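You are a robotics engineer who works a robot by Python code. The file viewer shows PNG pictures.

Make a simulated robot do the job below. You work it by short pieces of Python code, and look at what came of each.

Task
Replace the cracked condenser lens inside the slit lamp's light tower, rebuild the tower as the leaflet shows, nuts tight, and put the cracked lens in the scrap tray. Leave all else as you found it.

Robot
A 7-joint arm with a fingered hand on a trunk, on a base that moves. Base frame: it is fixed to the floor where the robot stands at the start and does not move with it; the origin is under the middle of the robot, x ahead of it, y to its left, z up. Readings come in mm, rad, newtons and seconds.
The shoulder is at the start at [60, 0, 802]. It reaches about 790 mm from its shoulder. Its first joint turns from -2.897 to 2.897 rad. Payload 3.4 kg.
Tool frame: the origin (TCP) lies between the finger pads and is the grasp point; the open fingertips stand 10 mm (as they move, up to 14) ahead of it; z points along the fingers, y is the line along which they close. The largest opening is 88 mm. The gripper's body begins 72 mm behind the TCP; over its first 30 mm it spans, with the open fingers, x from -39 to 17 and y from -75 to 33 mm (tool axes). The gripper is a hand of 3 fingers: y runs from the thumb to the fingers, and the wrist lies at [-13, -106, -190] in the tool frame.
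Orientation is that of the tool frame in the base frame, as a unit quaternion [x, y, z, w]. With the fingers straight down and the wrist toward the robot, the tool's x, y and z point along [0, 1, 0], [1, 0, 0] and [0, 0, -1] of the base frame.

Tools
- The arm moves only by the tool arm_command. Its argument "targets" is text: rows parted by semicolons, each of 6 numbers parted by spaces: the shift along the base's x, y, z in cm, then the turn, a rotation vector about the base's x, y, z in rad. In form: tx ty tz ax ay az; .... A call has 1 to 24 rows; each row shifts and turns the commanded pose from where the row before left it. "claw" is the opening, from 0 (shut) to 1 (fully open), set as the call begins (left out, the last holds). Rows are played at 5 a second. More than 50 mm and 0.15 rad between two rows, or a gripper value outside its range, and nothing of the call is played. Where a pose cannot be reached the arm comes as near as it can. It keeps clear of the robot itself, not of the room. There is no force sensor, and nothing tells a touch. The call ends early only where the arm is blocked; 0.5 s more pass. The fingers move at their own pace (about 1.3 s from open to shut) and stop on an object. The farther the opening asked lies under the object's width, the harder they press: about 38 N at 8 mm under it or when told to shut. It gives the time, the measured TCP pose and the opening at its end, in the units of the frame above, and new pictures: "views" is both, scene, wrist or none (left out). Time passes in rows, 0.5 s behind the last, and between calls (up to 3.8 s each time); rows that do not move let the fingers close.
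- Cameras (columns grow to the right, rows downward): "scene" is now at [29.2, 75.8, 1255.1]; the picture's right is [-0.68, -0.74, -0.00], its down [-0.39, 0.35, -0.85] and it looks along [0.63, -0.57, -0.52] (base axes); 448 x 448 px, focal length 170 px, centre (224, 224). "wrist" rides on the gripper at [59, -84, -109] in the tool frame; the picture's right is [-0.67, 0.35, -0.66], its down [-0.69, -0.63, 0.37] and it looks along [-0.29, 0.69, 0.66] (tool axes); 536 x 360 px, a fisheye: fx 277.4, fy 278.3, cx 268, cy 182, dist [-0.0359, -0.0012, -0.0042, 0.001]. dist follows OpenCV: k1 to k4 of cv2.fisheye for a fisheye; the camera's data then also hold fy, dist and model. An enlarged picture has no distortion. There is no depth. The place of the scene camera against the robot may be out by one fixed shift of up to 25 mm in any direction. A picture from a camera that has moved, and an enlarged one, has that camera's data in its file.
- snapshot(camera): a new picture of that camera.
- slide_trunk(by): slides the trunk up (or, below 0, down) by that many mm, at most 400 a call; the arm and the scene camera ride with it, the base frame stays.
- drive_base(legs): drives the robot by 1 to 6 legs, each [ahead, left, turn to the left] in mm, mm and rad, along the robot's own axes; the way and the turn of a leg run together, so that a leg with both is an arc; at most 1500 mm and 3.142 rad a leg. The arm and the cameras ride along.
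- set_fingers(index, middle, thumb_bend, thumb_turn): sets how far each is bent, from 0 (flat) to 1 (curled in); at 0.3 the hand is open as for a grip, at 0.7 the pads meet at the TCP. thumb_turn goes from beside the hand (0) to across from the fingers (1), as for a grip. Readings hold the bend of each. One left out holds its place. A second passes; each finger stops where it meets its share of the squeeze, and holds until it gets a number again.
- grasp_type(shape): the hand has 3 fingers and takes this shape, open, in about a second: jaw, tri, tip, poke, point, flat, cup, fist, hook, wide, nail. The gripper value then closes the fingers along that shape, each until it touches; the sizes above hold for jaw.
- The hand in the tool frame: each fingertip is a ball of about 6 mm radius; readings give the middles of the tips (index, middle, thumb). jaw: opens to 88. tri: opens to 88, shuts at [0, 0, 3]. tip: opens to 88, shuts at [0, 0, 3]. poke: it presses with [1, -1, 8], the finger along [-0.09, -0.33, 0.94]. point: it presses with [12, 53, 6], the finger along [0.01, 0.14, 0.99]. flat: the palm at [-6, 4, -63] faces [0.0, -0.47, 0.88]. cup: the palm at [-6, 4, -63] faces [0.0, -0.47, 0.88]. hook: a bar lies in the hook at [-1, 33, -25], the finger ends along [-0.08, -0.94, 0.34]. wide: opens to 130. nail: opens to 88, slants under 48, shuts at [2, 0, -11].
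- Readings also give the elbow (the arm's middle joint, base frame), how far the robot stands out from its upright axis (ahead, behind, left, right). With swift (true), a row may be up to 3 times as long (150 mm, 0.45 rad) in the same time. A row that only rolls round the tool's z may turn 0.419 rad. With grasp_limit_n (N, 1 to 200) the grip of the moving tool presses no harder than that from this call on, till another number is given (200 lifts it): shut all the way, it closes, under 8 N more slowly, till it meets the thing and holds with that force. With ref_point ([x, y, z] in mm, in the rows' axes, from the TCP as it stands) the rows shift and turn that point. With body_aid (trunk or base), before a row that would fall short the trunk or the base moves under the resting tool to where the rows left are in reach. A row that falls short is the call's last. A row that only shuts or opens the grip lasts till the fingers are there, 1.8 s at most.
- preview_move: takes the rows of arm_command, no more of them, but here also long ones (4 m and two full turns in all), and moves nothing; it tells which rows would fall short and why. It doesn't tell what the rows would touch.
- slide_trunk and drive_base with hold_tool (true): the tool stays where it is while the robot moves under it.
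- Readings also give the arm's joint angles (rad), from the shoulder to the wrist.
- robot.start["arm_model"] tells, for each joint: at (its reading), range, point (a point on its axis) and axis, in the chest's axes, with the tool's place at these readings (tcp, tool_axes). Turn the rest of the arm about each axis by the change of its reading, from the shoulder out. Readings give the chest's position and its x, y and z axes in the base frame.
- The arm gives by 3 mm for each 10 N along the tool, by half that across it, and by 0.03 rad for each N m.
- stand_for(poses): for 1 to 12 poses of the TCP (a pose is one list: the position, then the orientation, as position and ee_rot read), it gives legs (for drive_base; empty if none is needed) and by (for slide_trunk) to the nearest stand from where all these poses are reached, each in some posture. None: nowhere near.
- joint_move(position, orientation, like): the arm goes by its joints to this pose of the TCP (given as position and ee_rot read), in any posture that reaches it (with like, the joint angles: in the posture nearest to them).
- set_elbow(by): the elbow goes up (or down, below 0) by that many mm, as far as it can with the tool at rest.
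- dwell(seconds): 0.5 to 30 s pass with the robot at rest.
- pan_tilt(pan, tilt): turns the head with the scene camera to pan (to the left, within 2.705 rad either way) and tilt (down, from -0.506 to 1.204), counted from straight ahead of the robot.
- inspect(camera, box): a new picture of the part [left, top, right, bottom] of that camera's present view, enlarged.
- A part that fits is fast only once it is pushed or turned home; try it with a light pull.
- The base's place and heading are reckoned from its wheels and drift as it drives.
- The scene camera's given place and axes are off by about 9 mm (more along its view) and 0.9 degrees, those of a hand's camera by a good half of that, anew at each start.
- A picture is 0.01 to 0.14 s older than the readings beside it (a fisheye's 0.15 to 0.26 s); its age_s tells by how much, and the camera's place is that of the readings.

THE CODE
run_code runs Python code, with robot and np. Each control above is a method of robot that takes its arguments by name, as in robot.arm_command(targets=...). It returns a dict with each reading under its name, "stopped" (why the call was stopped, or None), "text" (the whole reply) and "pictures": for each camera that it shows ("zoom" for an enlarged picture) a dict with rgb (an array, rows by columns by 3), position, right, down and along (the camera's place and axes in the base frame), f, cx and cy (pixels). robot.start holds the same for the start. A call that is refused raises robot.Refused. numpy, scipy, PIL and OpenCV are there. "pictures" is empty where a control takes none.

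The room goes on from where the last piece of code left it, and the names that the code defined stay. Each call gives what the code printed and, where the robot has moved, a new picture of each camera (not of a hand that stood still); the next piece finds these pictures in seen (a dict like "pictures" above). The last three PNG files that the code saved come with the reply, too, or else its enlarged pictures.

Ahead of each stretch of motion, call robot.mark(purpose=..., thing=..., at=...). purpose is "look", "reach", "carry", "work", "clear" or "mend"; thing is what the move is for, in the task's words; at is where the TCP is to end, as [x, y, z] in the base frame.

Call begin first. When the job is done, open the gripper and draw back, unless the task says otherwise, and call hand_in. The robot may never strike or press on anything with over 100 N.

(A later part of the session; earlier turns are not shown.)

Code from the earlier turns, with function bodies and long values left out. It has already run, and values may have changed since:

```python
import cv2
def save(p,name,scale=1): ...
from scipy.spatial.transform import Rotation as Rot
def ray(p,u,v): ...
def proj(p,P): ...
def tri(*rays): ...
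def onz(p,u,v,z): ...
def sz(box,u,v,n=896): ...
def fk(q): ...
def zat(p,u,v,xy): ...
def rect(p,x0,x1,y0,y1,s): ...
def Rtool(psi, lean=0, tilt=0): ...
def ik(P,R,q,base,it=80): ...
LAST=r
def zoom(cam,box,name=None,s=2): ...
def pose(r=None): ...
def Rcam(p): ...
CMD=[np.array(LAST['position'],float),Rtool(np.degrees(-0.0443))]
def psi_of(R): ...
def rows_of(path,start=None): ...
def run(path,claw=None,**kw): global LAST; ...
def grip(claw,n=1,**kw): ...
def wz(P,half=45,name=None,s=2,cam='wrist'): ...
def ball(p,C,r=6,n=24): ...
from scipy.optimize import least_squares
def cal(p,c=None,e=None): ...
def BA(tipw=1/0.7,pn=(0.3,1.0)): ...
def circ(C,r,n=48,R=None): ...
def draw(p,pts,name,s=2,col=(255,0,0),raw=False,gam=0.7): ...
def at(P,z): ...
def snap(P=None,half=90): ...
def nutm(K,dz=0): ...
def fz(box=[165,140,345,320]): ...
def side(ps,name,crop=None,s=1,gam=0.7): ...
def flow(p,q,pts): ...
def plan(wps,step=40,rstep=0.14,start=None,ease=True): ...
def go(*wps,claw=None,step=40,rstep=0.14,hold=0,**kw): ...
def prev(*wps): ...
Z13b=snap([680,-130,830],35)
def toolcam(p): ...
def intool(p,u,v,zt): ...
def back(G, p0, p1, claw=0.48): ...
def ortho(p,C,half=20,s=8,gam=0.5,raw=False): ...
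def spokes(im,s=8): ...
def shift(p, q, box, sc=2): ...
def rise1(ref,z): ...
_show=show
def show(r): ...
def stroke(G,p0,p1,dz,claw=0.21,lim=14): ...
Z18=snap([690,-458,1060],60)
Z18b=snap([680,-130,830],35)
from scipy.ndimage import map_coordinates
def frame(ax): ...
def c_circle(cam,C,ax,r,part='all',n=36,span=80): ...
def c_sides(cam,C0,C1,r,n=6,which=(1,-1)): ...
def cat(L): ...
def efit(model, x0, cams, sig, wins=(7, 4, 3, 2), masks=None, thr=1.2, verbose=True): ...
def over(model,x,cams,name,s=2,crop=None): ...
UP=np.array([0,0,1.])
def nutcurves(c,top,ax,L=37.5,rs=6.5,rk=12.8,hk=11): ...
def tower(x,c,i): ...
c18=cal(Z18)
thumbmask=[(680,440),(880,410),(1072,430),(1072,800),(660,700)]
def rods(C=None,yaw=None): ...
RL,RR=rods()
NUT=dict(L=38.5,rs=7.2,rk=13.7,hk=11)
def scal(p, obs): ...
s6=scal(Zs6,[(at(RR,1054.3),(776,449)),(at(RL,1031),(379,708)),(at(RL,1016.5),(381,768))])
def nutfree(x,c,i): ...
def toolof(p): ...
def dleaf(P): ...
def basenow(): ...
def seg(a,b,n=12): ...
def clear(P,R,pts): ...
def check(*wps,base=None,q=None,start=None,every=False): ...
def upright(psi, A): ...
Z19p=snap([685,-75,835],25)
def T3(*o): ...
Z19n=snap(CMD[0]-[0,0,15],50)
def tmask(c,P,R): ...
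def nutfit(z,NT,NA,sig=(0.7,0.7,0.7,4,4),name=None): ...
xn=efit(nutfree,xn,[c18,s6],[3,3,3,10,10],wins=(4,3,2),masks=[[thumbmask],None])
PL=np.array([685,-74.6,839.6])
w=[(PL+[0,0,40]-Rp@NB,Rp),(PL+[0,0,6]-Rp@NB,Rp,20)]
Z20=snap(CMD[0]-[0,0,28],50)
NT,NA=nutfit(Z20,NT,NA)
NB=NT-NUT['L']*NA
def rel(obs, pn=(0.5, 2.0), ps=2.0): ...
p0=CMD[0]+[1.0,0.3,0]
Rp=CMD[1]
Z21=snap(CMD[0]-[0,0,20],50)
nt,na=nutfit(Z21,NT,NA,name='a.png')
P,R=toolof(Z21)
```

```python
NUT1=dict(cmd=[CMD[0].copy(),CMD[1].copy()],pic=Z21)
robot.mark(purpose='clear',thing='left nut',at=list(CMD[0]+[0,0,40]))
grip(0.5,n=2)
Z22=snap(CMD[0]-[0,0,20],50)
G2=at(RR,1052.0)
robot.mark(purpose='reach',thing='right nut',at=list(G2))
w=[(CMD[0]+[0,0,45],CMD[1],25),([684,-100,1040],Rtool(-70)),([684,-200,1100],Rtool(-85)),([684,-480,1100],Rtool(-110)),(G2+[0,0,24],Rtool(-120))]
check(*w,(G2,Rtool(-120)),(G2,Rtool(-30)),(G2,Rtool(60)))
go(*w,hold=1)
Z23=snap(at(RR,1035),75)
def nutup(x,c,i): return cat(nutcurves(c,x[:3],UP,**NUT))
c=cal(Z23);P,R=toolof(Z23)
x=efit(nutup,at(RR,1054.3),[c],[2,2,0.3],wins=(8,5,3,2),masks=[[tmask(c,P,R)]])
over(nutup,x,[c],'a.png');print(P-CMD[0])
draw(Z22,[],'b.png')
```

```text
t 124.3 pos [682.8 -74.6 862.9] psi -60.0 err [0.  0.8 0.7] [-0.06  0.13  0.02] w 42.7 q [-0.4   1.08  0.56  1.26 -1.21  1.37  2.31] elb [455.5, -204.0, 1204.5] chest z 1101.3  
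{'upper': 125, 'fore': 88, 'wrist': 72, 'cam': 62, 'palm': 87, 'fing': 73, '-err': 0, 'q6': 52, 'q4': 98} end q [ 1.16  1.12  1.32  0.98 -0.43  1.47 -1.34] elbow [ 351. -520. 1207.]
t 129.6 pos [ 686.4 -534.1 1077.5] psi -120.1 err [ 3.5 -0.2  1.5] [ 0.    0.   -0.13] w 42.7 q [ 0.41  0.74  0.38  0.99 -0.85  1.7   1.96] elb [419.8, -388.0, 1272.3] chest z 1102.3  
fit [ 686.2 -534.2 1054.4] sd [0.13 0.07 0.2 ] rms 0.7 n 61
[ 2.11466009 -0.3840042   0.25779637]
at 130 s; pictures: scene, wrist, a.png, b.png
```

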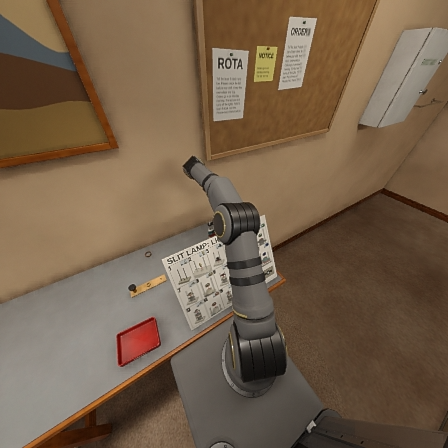

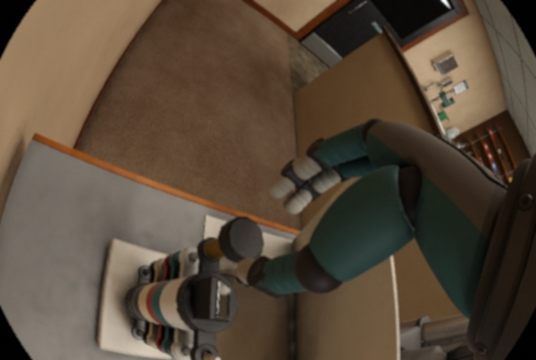

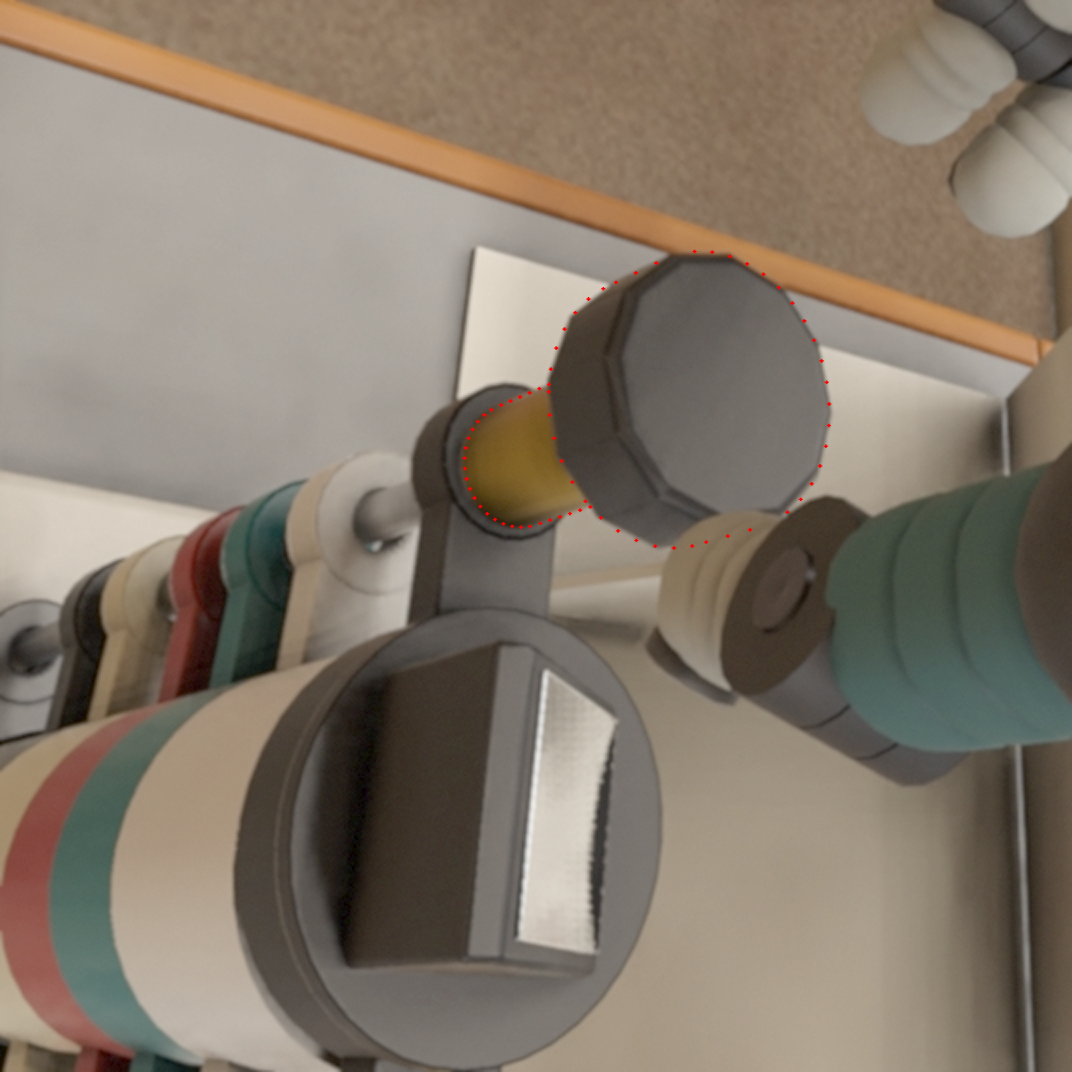

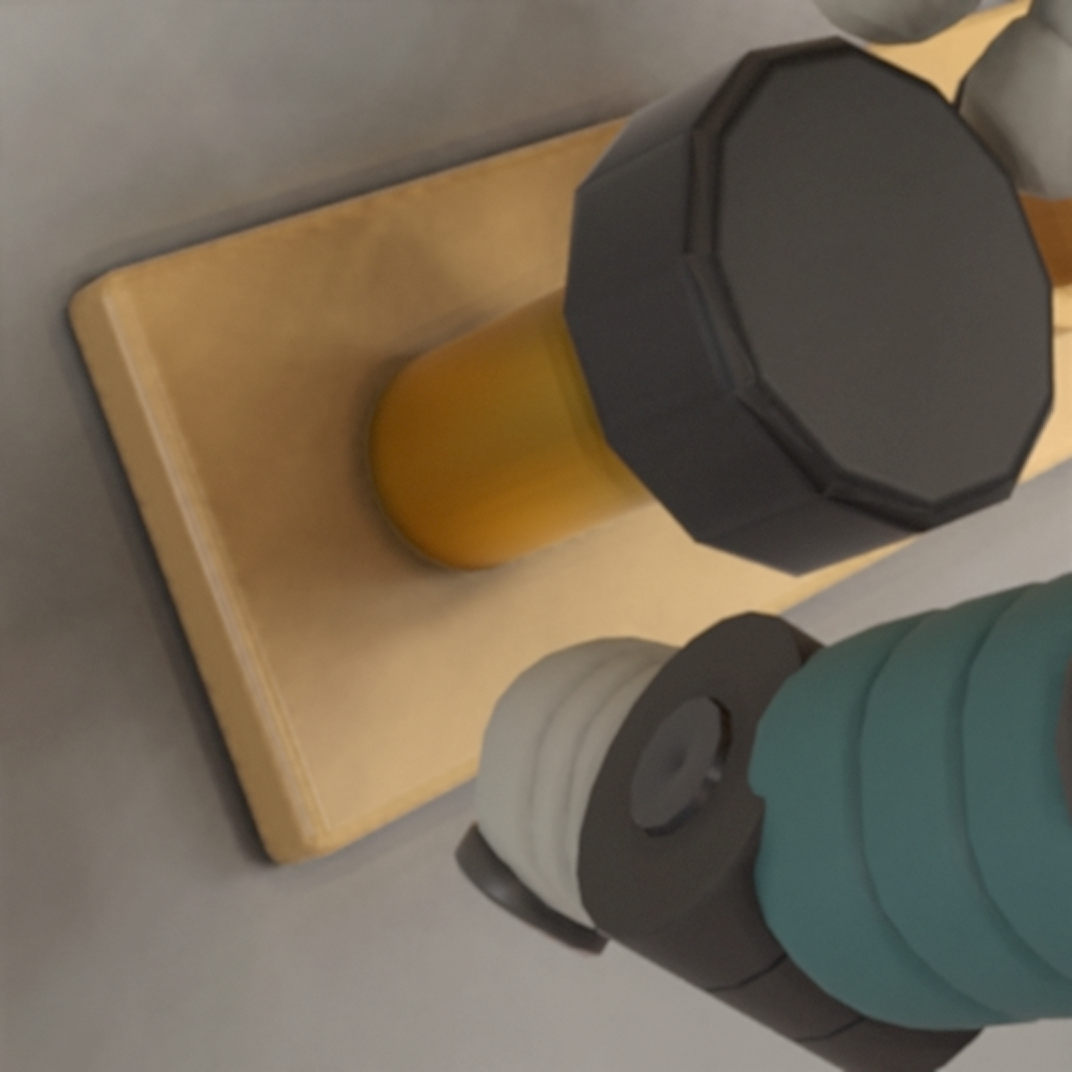

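```python
G2=np.array([684.2,-533.9,1051.5])
robot.mark(purpose='work',thing='right nut',at=list(G2))
go((G2,Rtool(-120)),step=12)
grip(0.17,n=3,grasp_limit_n=24)
a=fz();print(LAST['fingertips'])
go((G2,Rtool(-75)),rstep=0.12,hold=1)
b=fz();print(LAST['fingertips'])
side([a,b],'a.png',s=1.4)
```

```text
t 130.9 pos [ 685.6 -533.  1053.2] psi -120.1 err [1.4 0.9 1.7] [-0.03 -0.11 -0.13] w 42.7 q [ 0.41  0.75  0.37  1.06 -0.84  1.64  2.01] elb [420.8, -390.2, 1271.9] chest z 1102.3  
t 132.3 pos [ 685.2 -533.4 1053.1] psi -120.1 err [1.  0.5 1.6] [-0.03 -0.11 -0.13] w 22.6 q [ 0.41  0.75  0.37  1.06 -0.84  1.64  2.01] elb [420.8, -390.2, 1271.9] chest z 1102.3  
[[5.7, 18.1, 2.4], [-9.3, 17.0, 3.1], [0.4, -16.3, 1.1]]
t 134.3 pos [ 684.2 -533.6 1052. ] psi -75.2 err [0.  0.3 0.5] [-0.23 -0.03 -0.18] w 22.8 q [ 0.64  0.42  0.5   1.59 -0.92  1.03  1.5 ] elb [350.5, -383.4, 1325.5] chest z 1101.9  
[[5.7, 17.2, 3.2], [-9.2, 16.9, 2.9], [-1.1, -15.9, 1.5]]
at 134 s; pictures: scene, wrist, a.png
```

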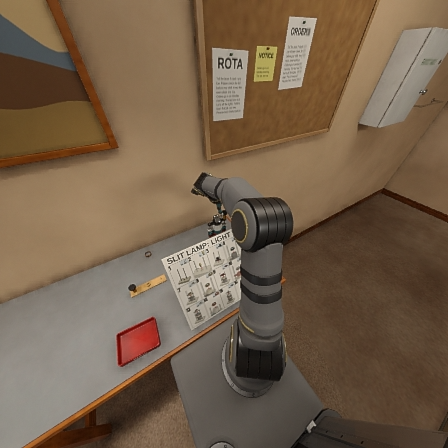

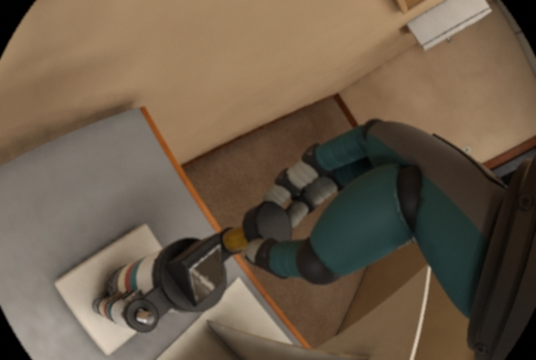

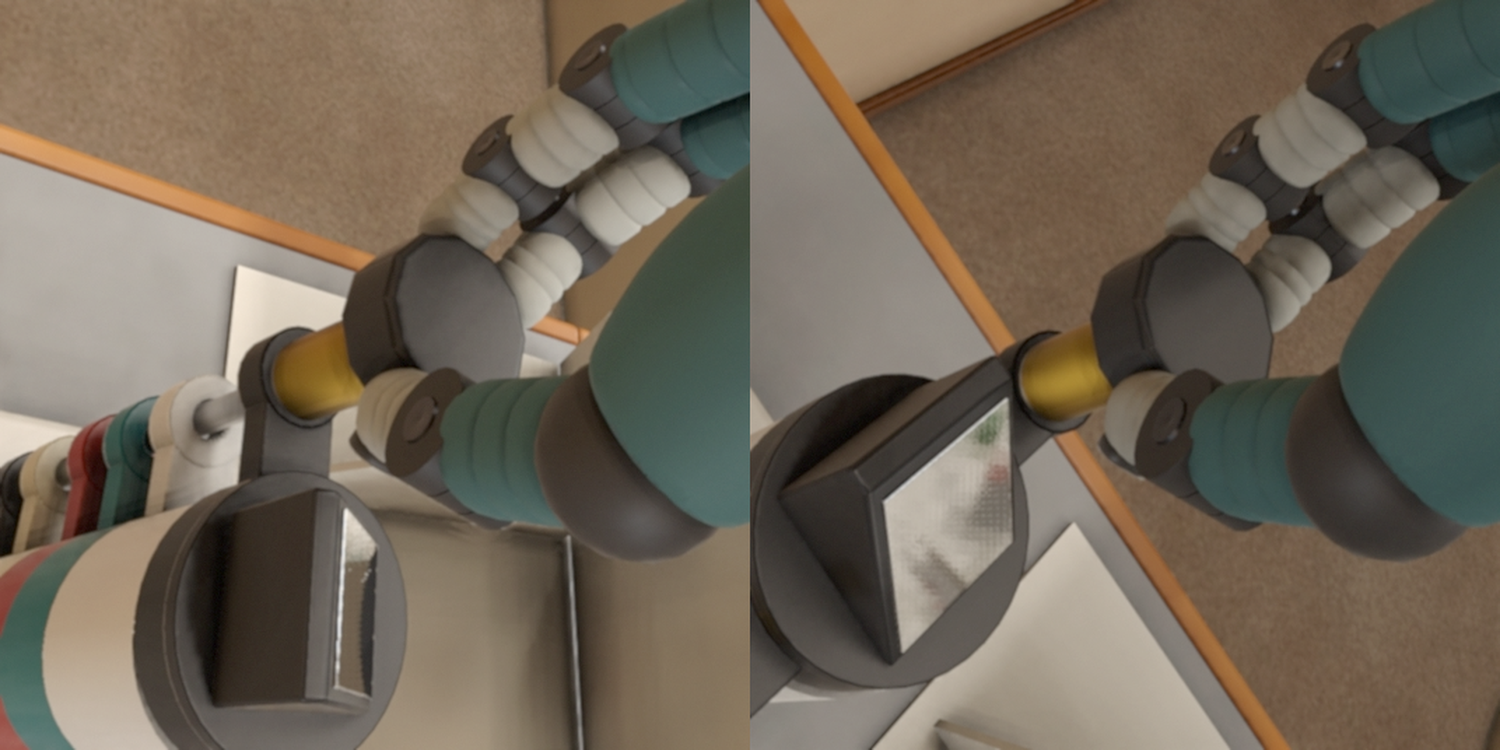

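```python
go((G2+[0,0,0.2],Rtool(-10)),(G2+[0,0,0.5],Rtool(60)),rstep=0.148,hold=1,grasp_limit_n=16)
print(LAST['fingertips'])
Zs8=zoom('scene',[200,202,234,236],'a.png')
b=fz();draw(b,[],'b.png')
```

```text
t 138.5 pos [ 684.2 -534.5 1053.8] psi 59.9 err [ 0.  -0.6  1.8] [ 0.35 -0.45 -0.13] w 21.2 q [ 1.16  1.13  1.34  0.97 -0.45  1.47 -1.33] elb [353.6, -524.0, 1205.6] chest z 1102.9  
[[3.4, 16.5, 3.8], [-10.6, 14.8, 2.6], [-0.2, -18.4, 2.6]]
at 138 s; pictures: scene, wrist, a.png, b.png
```

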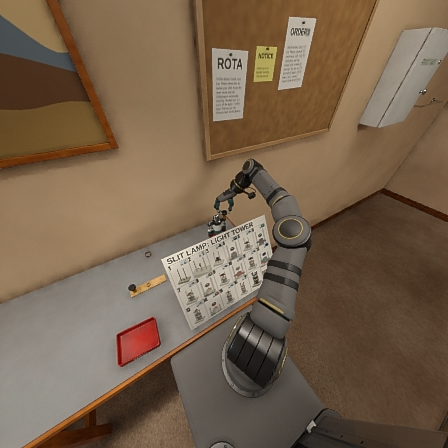

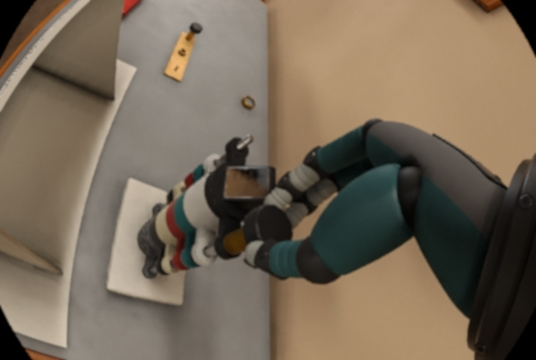

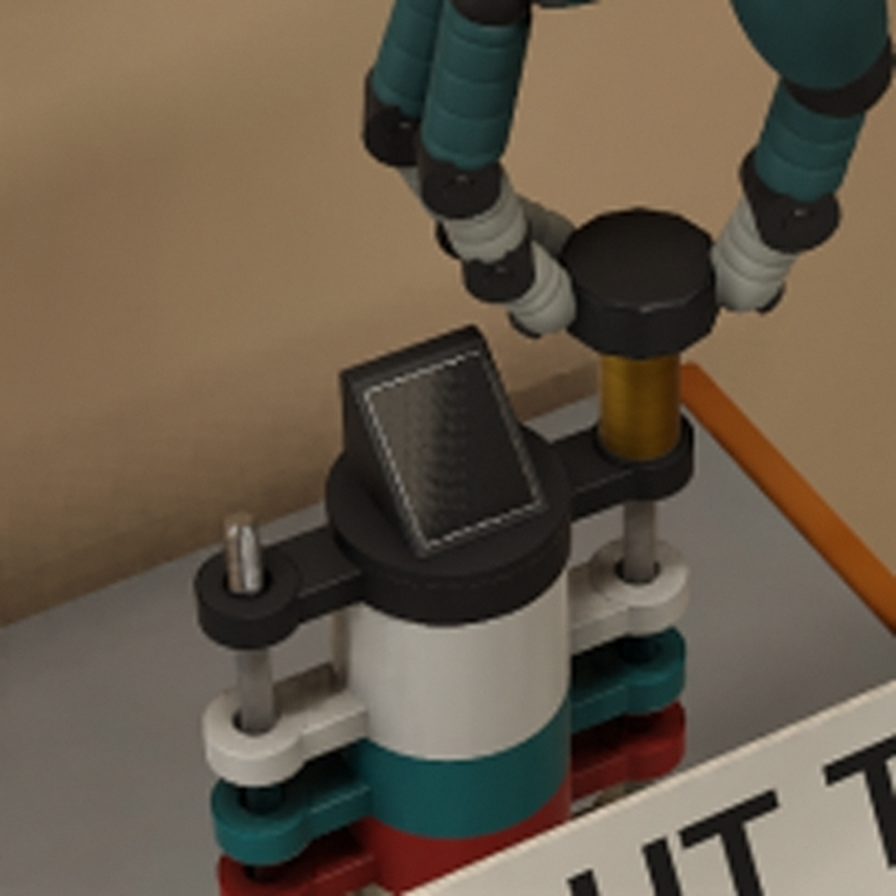

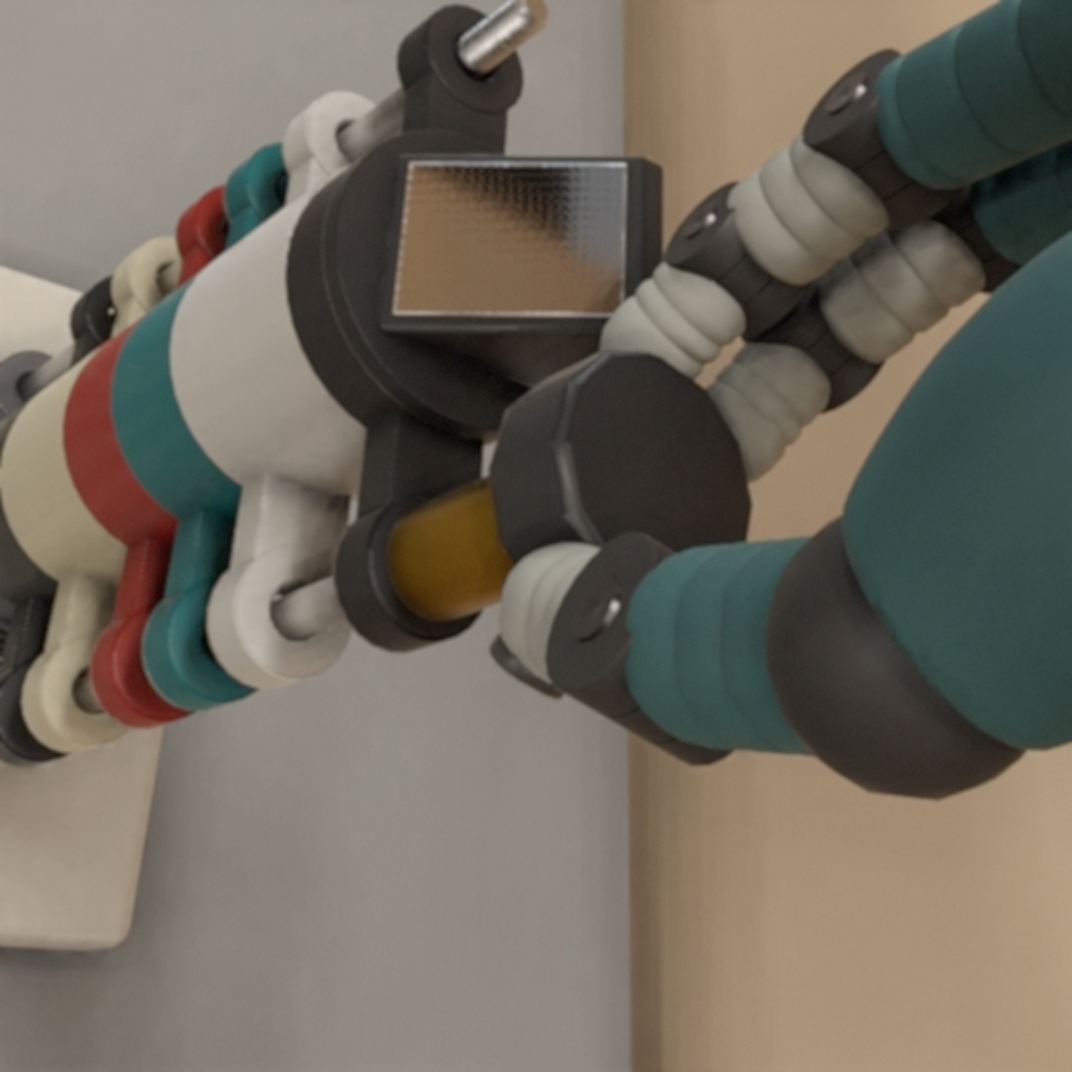

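```python
VERB=False
def clearnow():
    b=basenow();Rb=Rot.from_euler('z',b[2]).as_matrix();pts=fk(np.array(LAST['joint angles']))[2]@Rb.T+[b[0],b[1],b[3]];return clear(*pose(),pts)
def rise2(ref,z): 
    k,c1=shift(ref,z,(596,330,690,390));w,c2=shift(ref,z,(590,540,696,625));return (w[1]-k[1])*0.22,w*0.17,min(c1,c2)
last=0;nst=1;G2=np.array([684.0,-533.6,1051.2])
for i in range(7):
    G2=G2+[0,0,0.45]
    back(G2,60,-125)
    stroke(G2,-125,60,1.0 if nst<5 else 3.5,claw=0.2);nst+=1
    Zs9=zoom('scene',[200,202,234,236],'a.png')
    ri,w,cc=rise2(Zs8,Zs9);cl=min(clearnow().values());print('STROKE',nst,round(ri,2),w,cc,round(cl))
    if ri-last>1.0 or ri-last<0.1 or np.abs(w).max()>1.5 or cc<0.9 or LAST['gripper_width']<19 or cl<35: break
    last=ri
```

```text
t 150.3 pos [ 683.7 -534.5 1050.8] psi 59.7 err [-0.3 -0.9 -1.9] [-0.09 -0.33 -0.27] w 22.2 q [ 1.16  1.12  1.33  0.98 -0.44  1.46 -1.33] elb [350.7, -523.6, 1206.5] chest z 1101.2  
[[5.7, 16.9, 3.2], [-8.5, 16.1, 2.6], [-0.1, -17.6, 1.6]]
STROKE 2 0.53 [ 0.136 -0.408] 0.99 64
t 162.4 pos [ 684.8 -534.5 1050.6] psi 59.7 err [ 0.8 -0.9 -2.5] [-0.12 -0.44 -0.27] w 21.2 q [ 1.17  1.13  1.34  0.98 -0.46  1.46 -1.32] elb [349.6, -522.7, 1202.4] chest z 1101.1  
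[[5.9, 15.8, 3.1], [-9.2, 15.4, 2.3], [0.0, -16.2, 2.5]]
STROKE 3 0.93 [ 0.1326 -0.1955] 0.98 64
t 174.6 pos [ 684.7 -535.4 1050.8] psi 59.4 err [ 0.7 -1.8 -2.8] [ 0.1 -0.5 -0.6] w 22.1 q [ 1.16  1.14  1.35  0.98 -0.46  1.46 -1.32] elb [349.0, -522.9, 1205.8] chest z 1101.7  
[[5.5, 17.1, 3.1], [-9.6, 15.3, 3.6], [0.8, -17.6, 1.9]]
STROKE 4 1.41 [-0.1156 -0.2176] 0.98 64
t 186.7 pos [ 684.7 -535.5 1049.8] psi 59.5 err [ 0.7 -1.9 -4.2] [ 0.07 -0.61 -0.49] w 22.0 q [ 1.17  1.14  1.35  0.99 -0.46  1.45 -1.32] elb [348.6, -524.4, 1202.1] chest z 1101.0  
[[5.2, 17.4, 3.5], [-10.2, 15.4, 1.6], [-0.4, -17.8, 1.4]]
STROKE 5 1.99 [ 0.0459 -0.2907] 0.97 63
t 198.5 pos [ 685.4 -534.7 1050.7] psi 59.1 err [ 1.4 -1.1 -6.3] [-0.2  -0.3  -0.85] w 21.0 q [ 1.17  1.14  1.36  0.99 -0.48  1.45 -1.3 ] elb [350.8, -523.5, 1206.1] chest z 1102.2  
[[5.0, 17.3, 2.6], [-9.1, 15.3, 2.2], [0.8, -16.7, 2.1]]
STROKE 6 2.37 [0.0969 0.2975] 0.97 64
t 209.8 pos [ 684.  -535.5 1053.2] psi 59.1 err [ 0.  -1.9 -4.2] [ 0.07 -0.61 -0.85] w 21.9 q [ 1.17  1.14  1.36  0.98 -0.48  1.46 -1.31] elb [351.0, -521.1, 1205.3] chest z 1101.3  
[[5.2, 17.2, 2.9], [-8.5, 16.4, 1.9], [1.0, -16.4, 2.5]]
STROKE 7 2.84 [0.2397 0.0629] 0.97 65
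t 221.5 pos [ 684.4 -533.1 1057.7] psi 59.0 err [ 0.4  0.5 -0.2] [-0.03 -0.11 -0.96] w 21.4 q [ 1.16  1.13  1.35  0.97 -0.47  1.47 -1.3 ] elb [349.9, -523.5, 1206.4] chest z 1103.4  
[[5.5, 17.0, 2.7], [-9.0, 14.9, 1.4], [-0.5, -15.9, 1.9]]
STROKE 8 4.91 [ 0.0408 -0.085 ] 0.95 71
at 222 s; pictures: scene, wrist, a.png
```

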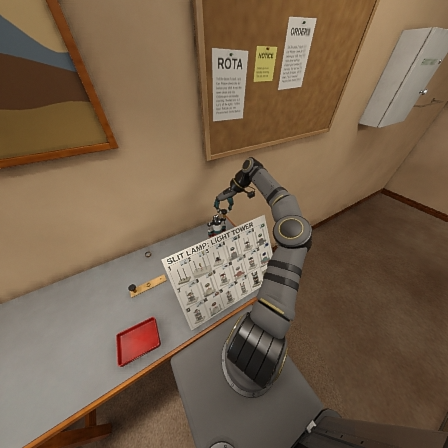

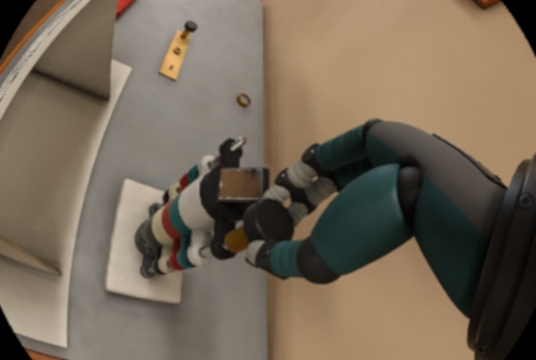

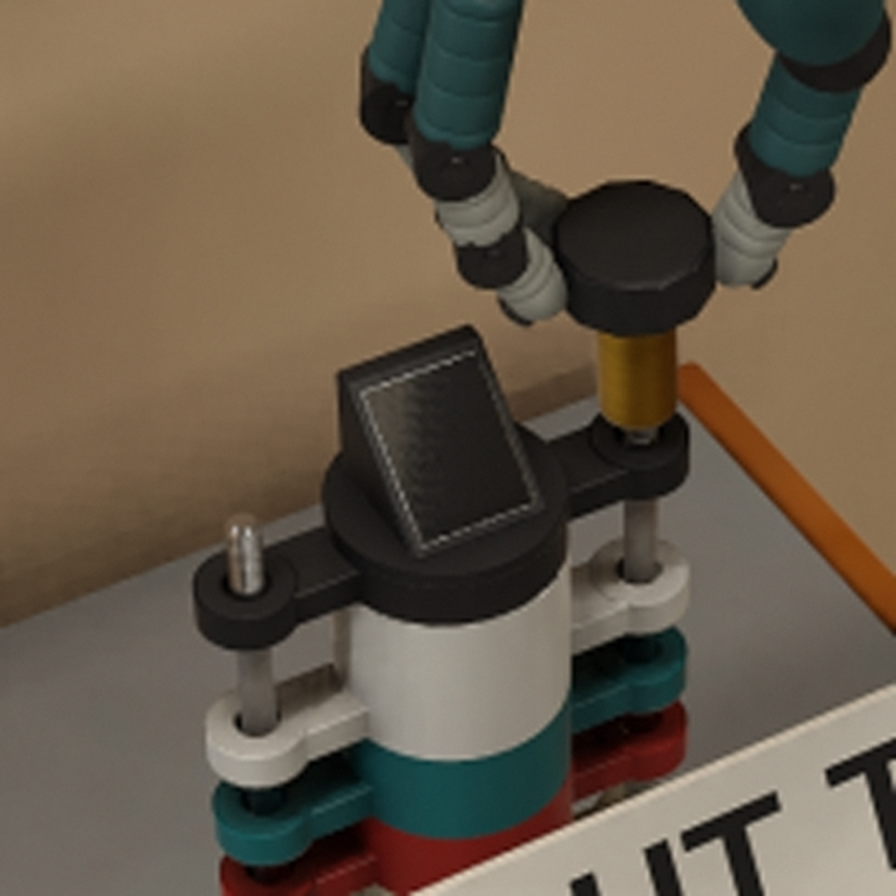

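```python
VERB=True
def sync(g=0.6):
    P,R=pose();CMD[0]=CMD[0]+g*(P-CMD[0]);CMD[1]=Rot.from_rotvec(g*Rot.from_matrix(R@CMD[1].T).as_rotvec()).as_matrix()@CMD[1]
robot.mark(purpose='carry',thing='right nut',at=[679,-183,863])
go(([684,-533.6,1085],Rtool(60)),step=10,hold=1)
Z24=snap(CMD[0]-[0,0,20],55)
NT,NA=nutfit(Z24,np.array([1.,0,-4]),np.array([0.02,0.02,-1]),sig=(2,2,1,5,5));NT,NA=nutfit(Z24,NT,NA,name='a.png')
sync(0.8)
PR=np.array([679.5,-183.5,838.6])
for psi in (-70,-90,-110):
    check(([684,-500,1112],Rtool(45)),([682,-230,1110],Rtool(-40)),([681,-175,1060],Rtool(psi)),(PR+[0,0,24],Rtool(psi)))
```

```text
t 222.8 pos [ 684.7 -533.5 1083.2] psi 59.0 err [ 0.7  0.1 -1.8] [-0.03 -0.11 -0.96] w 21.2 q [ 1.12  1.1   1.36  0.89 -0.45  1.54 -1.29] elb [356.6, -515.8, 1216.3] chest z 1103.3  
fit [ 683.56 -532.79 1088.36    3.65   -0.67] sd [0.24 0.16 0.29 0.33 0.32] rms 0.85 n 24
top [ 0.99 -0.06 -3.93] axis [-0.037  0.012 -0.999] bottom [ 2.4  -0.52 34.54]
fit [ 682.82 -532.65 1089.42    7.2    -3.15] sd [0.2  0.14 0.25 0.25 0.27] rms 0.81 n 41
top [ 1.69 -0.32 -4.99] axis [-0.08   0.009 -0.997] bottom [ 4.76 -0.67 33.39]
{'upper': 204, 'fore': 89, 'wrist': 76, 'cam': 104, 'palm': 89, 'fing': 64, '-err': 0, 'q6': 62, 'q4': 101} end q [ 1.88 -1.18  2.11  1.55  0.37  0.91  1.53] elbow [ 349.  -88. 1186.]
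{'upper': 189, 'fore': 94, 'wrist': 95, 'cam': 104, 'palm': 84, 'fing': 64, '-err': 0, 'q6': 62, 'q4': 101} end q [ 1.98 -1.29  2.08  1.33  0.45  1.22  1.78] elbow [ 374.  -94. 1160.]
{'upper': 150, 'fore': 82, 'wrist': 111, 'cam': 104, 'palm': 76, 'fing': 64, '-err': 0, 'q6': 62, 'q4': 87} end q [ 2.12 -1.37  2.06  1.09  0.55  1.51  2.05] elbow [ 405. -113. 1139.]
at 223 s; pictures: scene, wrist, a.png
```

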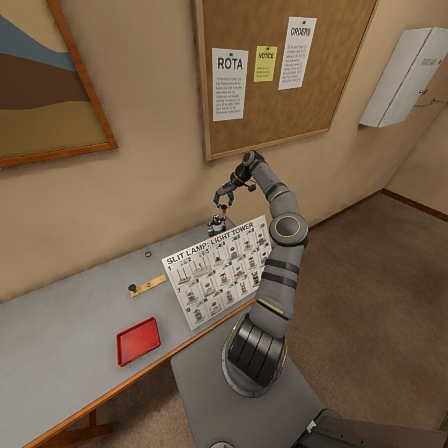

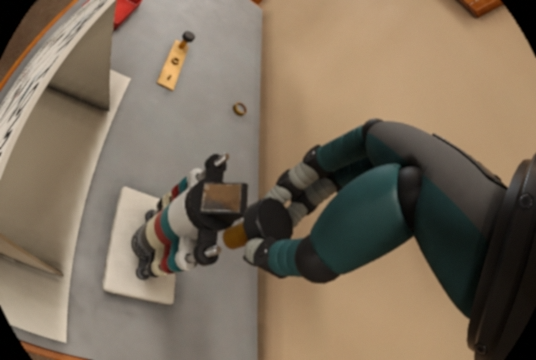

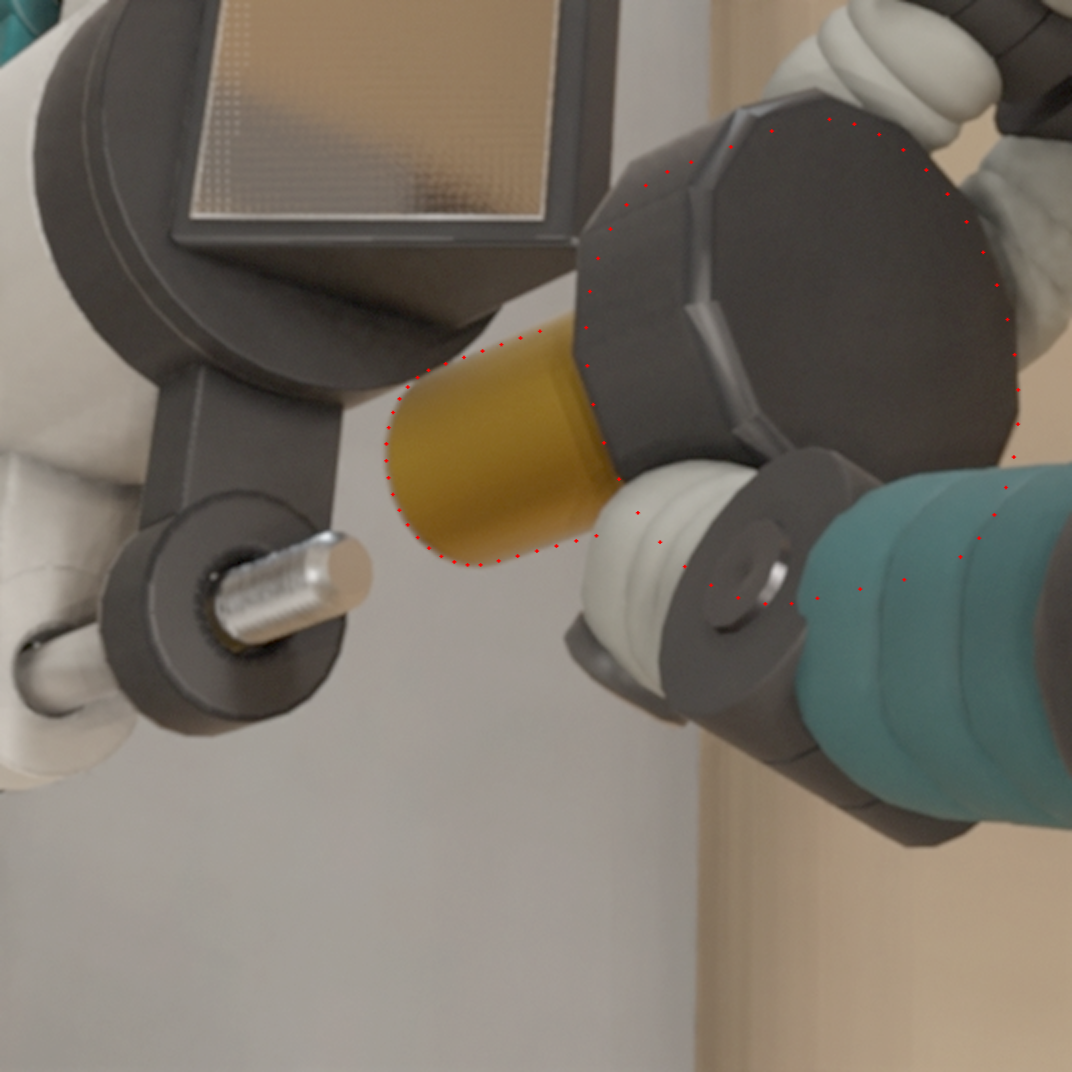

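```python
def score(model,x,c,mask):
    im=cv2.GaussianBlur((255*(c['rgb']/255.)**0.6).astype(np.float32),(0,0),1.2)
    P,Tn=model(x,c,0);uv=proj(c,P);t=proj(c,P+0.05*Tn)-uv;t/=np.linalg.norm(t,axis=1)[:,None];nr=np.stack([-t[:,1],t[:,0]],1)
    f=lambda q:np.stack([map_coordinates(im[...,ch],[q[:,1]-.5,q[:,0]-.5],order=1,mode='nearest') for ch in range(3)],-1)
    g=np.linalg.norm(f(uv+1.5*nr)-f(uv-1.5*nr),axis=1)
    for poly in mask or []: g*=np.array([cv2.pointPolygonTest(np.float32(poly)/2,(float(u),float(v)),False)<0 for u,v in uv])
    return np.minimum(g,25).mean()
def nutfit(z,NT,NA,sig=(1,1,0.5,4,4),name=None):
    c=cal(z);P,R=toolof(z);A=R@NA;mk=[tmask(c,P,R)];best=None
    for d in [(0,0),(1.5,1),(-1.5,-1),(-1,1.5),(1,-1.5)]:
        d=R@np.r_[d,0]
        x=efit(nutfree,np.r_[P+R@NT+d,100*A[:2]/A[2]],[c],sig,wins=(14,8,4,2),masks=[mk],verbose=False)
        s=score(nutfree,x,c,mk)
        if best is None or s>best[0]:best=(s,x)
    x=best[1]
    if name: over(nutfree,x,[c],name)
    a=np.array([x[3]/100,x[4]/100,1]);a/=np.linalg.norm(a)
    nt,na=R.T@(x[:3]-P),R.T@a;print('score',round(best[0],1),'top',nt.round(2),'axis',na.round(3),'bottom',(nt-NUT['L']*na).round(2));return nt,na
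NT,NA=nutfit(Z24,np.array([3.,1,-4.5]),np.array([0.0,0.0,-1]),name='a.png')
for psi in (-70,-90):
    check(([686,-520,1105],Rtool(-10)),([686,-440,1110],Rtool(-70)),([682,-230,1110],Rtool(psi)),([681,-175,1060],Rtool(psi)),(PR+[0,0,24],Rtool(psi)))
```

```text
score 18.6 top [ 3.96 -0.32 -6.41] axis [-0.029  0.03  -0.999] bottom [ 5.07 -1.48 32.06]
{'upper': 125, 'fore': 20, 'wrist': 76, 'cam': 97, 'palm': 89, 'fing': 76, '-err': 0, 'q6': 67, 'q4': 101} end q [-0.05  0.97  0.69  1.55 -1.27  1.33  2.43] elbow [ 465. -286. 1228.]
{'upper': 100, 'fore': 18, 'wrist': 95, 'cam': 97, 'palm': 84, 'fing': 76, '-err': 0, 'q6': 67, 'q4': 101} end q [-0.11  1.08  0.67  1.33 -1.11  1.51  2.58] elbow [ 475. -273. 1204.]
at 223 s; pictures: a.png
```

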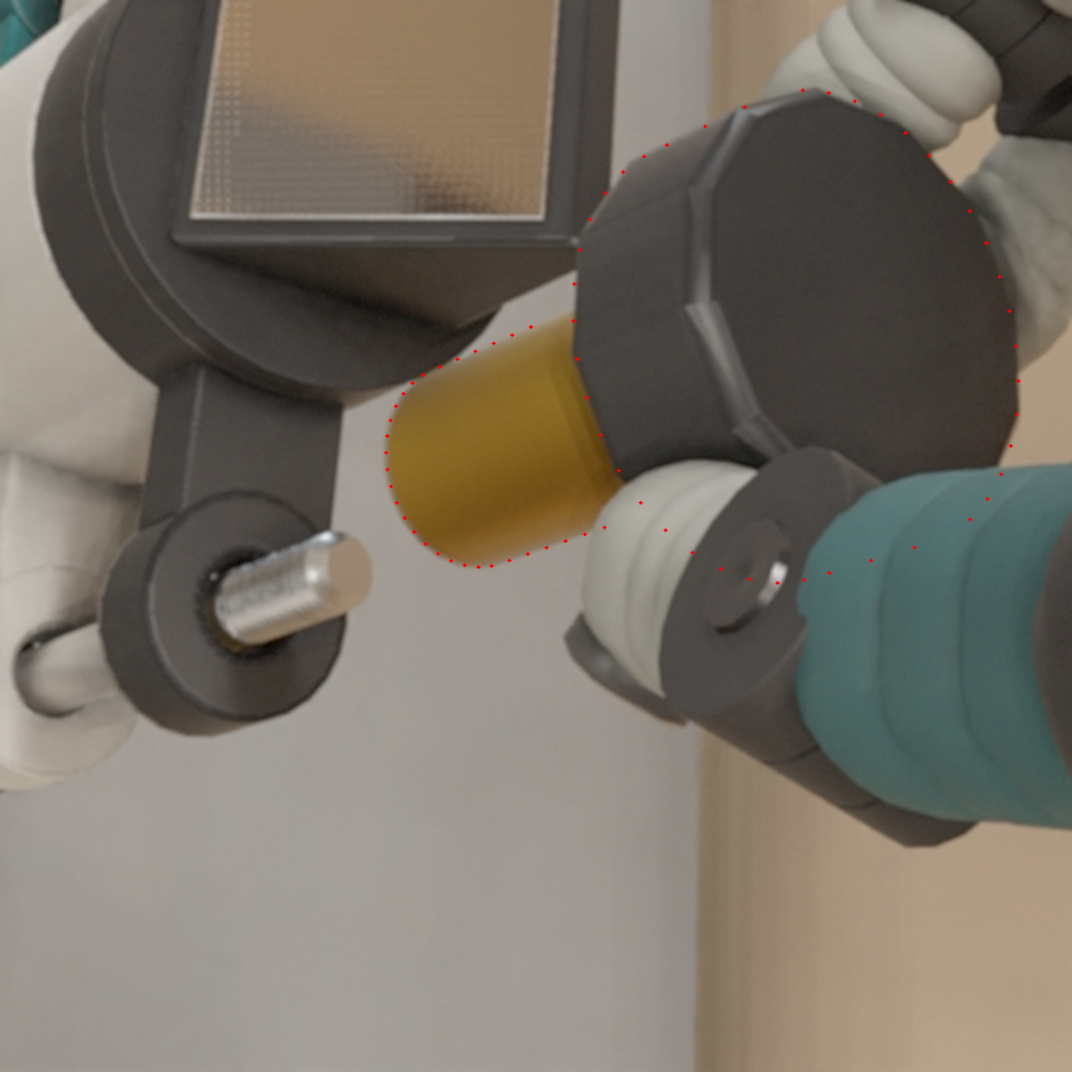

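```python
for p1,p2,p3 in [(30,0,-40),(20,-10,-50),(10,-20,-60),(10,-30,-30),(0,-30,-60),(25,10,-20),(0,-20,-20)]:
    print(p1,p2,p3,end=' ')
    check(([686,-520,1105],Rtool(p1)),([686,-430,1110],Rtool(p2)),([682,-230,1110],Rtool(p3)),([681,-175,1060],Rtool(-65)),(PR+[0,0,24],Rtool(-70)))
```

```text
30 0 -40 {'upper': 120, 'fore': 17, 'wrist': 73, 'cam': 99, 'palm': 89, 'fing': 66, '-err': 0, 'q6': 63, 'q4': 100} end q [-0.02  0.99  0.73  1.55 -1.31  1.36  2.44] elbow [ 468. -292. 1224.]
20 -10 -50 {'upper': 119, 'fore': 17, 'wrist': 73, 'cam': 98, 'palm': 89, 'fing': 70, '-err': 0, 'q6': 64, 'q4': 101} end q [-0.02  1.    0.74  1.55 -1.31  1.37  2.44] elbow [ 468. -293. 1224.]
10 -20 -60 {'upper': 119, 'fore': 17, 'wrist': 73, 'cam': 98, 'palm': 89, 'fing': 74, '-err': 0, 'q6': 65, 'q4': 100} end q [-0.02  1.    0.74  1.55 -1.31  1.36  2.44] elbow [ 468. -292. 1224.]
10 -30 -30 {'upper': 123, 'fore': 19, 'wrist': 73, 'cam': 98, 'palm': 89, 'fing': 64, '-err': 0, 'q6': 65, 'q4': 100} end q [-0.04  0.98  0.7   1.55 -1.28  1.34  2.43] elbow [ 466. -288. 1227.]
0 -30 -60 {'upper': 121, 'fore': 18, 'wrist': 73, 'cam': 97, 'palm': 89, 'fing': 76, '-err': 0, 'q6': 65, 'q4': 101} end q [-0.03  0.99  0.72  1.55 -1.3   1.36  2.44] elbow [ 467. -291. 1225.]
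25 10 -20 {'upper': 123, 'fore': 19, 'wrist': 73, 'cam': 99, 'palm': 89, 'fing': 60, '-err': 0, 'q6': 62, 'q4': 101} end q [-0.04  0.98  0.7   1.55 -1.28  1.34  2.43] elbow [ 466. -288. 1227.]
0 -20 -20 {'upper': 123, 'fore': 19, 'wrist': 73, 'cam': 97, 'palm': 89, 'fing': 60, '-err': 0, 'q6': 65, 'q4': 101} end q [-0.04  0.98  0.7   1.55 -1.28  1.34  2.43] elbow [ 466. -288. 1227.]
at 223 s; pictures: none, as the robot has not moved
```

```python
def null_elbow(q,dz,P,R,base):
    q=np.array(q,float);z0=ik(P,R,q,base)[2][3][2]
    for i in range(400):
        q,e,pts=ik(P,R,q,base);t,Rt,p_,axs=fk(q)
        if (pts[3][2]-z0-dz)*np.sign(dz)>0:break
        J=np.vstack([np.cross(axs,t-p_).T/200,axs.T]);n=np.linalg.svd(J)[2][-1]
        g=(fk(q+0.01*n)[2][3][2]-p_[3][2])
        if abs(g)<0.02:break
        q=q+0.01*n*np.sign(g*dz)
    return q,pts
for dz in (20,40,60):
    q,pts=null_elbow(LAST['joint angles'],dz,*CMD,basenow());print(dz,q.round(2),pts[3].round())
    check(([686,-520,1105],Rtool(20)),([686,-430,1110],Rtool(-10)),([682,-230,1110],Rtool(-50)),([681,-175,1060],Rtool(-65)),(PR+[0,0,24],Rtool(-70)),q=q)
```

```text
20 [ 1.08  0.98  1.09  0.9  -0.19  1.5  -1.4 ] [ 360. -499. 1235.]
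{'upper': 124, 'fore': 20, 'wrist': 73, 'cam': 98, 'palm': 89, 'fing': 70, '-err': 0, 'q6': 62, 'q4': 101} end q [-0.05  0.97  0.69  1.55 -1.27  1.34  2.43] elbow [ 465. -287. 1228.]
40 [ 0.95  0.85  0.71  0.9   0.13  1.5  -1.53] [ 370. -477. 1255.]
{'upper': 138, 'fore': 29, 'wrist': 73, 'cam': 98, 'palm': 89, 'fing': 70, '-err': 0, 'q6': 62, 'q4': 101} end q [-0.14  0.92  0.55  1.55 -1.17  1.26  2.4 ] elbow [ 457. -269. 1238.]
60 [ 0.65  0.77  0.05  0.9   0.6   1.57 -1.72] [ 394. -440. 1267.]
{'upper': 170, 'fore': 52, 'wrist': 73, 'cam': 98, 'palm': 89, 'fing': 70, '-err': 0, 'q6': 62, 'q4': 101} end q [-0.49  0.83  0.09  1.55 -0.83  1.06  2.26] elbow [ 429. -215. 1254.]
at 223 s; pictures: none, as the robot has not moved
```

```python
LAST=robot.set_elbow(by=55);_show(LAST)
w=[([686,-520,1105],Rtool(20)),([686,-430,1110],Rtool(-10)),([682,-230,1110],Rtool(-50)),([681,-178,1060],Rtool(-65))]
check(*w,(PR+[0,0,24],Rtool(-70)))
```

```text
t 224.4 pos [ 683.8 -533.6 1084.3] psi 59.0 err [-0.8 -0.1  0.7] [-0.01 -0.02 -0.19] w 20.7 q [ 0.83  0.8   0.44  0.89  0.33  1.52 -1.61] elb [375.9, -461.1, 1261.3] chest z 1101.0  
{'upper': 149, 'fore': 36, 'wrist': 72, 'cam': 98, 'palm': 88, 'fing': 70, '-err': 0, 'q6': 62, 'q4': 102} end q [-0.25  0.87  0.41  1.55 -1.06  1.2   2.36] elbow [ 448. -254. 1244.]
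at 224 s; pictures: scene, wrist
```

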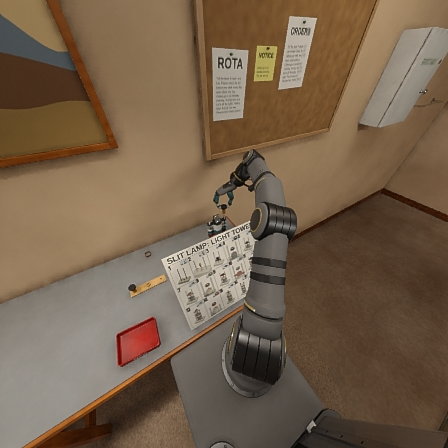

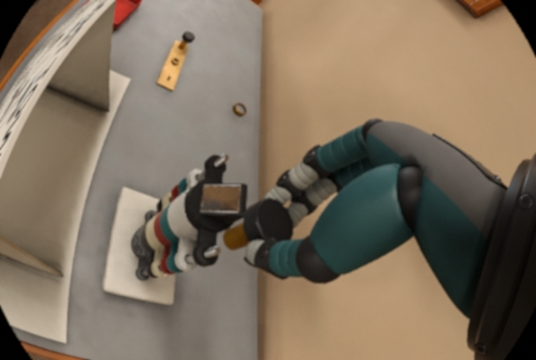

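```python
Z25=snap(CMD[0]-[0,0,25],70);draw(Z25,[],'a.png')
Zs10=zoom('scene',[202,196,236,230],'b.png')
go(*w,([680,-180,930],Rtool(-70)),hold=1)
print(clearnow())
Z26=snap(PR+[0,0,20],70);draw(Z26,[PR],'c.png')
```

```text
t 229.8 pos [ 678.2 -179.4  931.7] psi -69.7 err [-1.8  0.6  1.7] [-0.09 -0.13  0.28] w 20.9 q [-0.26  0.71  0.4   1.56 -0.96  1.27  2.24] elb [419.9, -258.1, 1280.1] chest z 1100.8  
{'upper': np.float64(190.36414016976767), 'fore': np.float64(73.91626966556001), 'wrist': np.float64(77.08024087842026), 'cam': np.float64(181.60155077854097), 'palm': np.float64(100.66020871511014), 'fing': np.float64(133.93784631606175)}
at 230 s; pictures: scene, wrist, a.png, b.png, c.png
```

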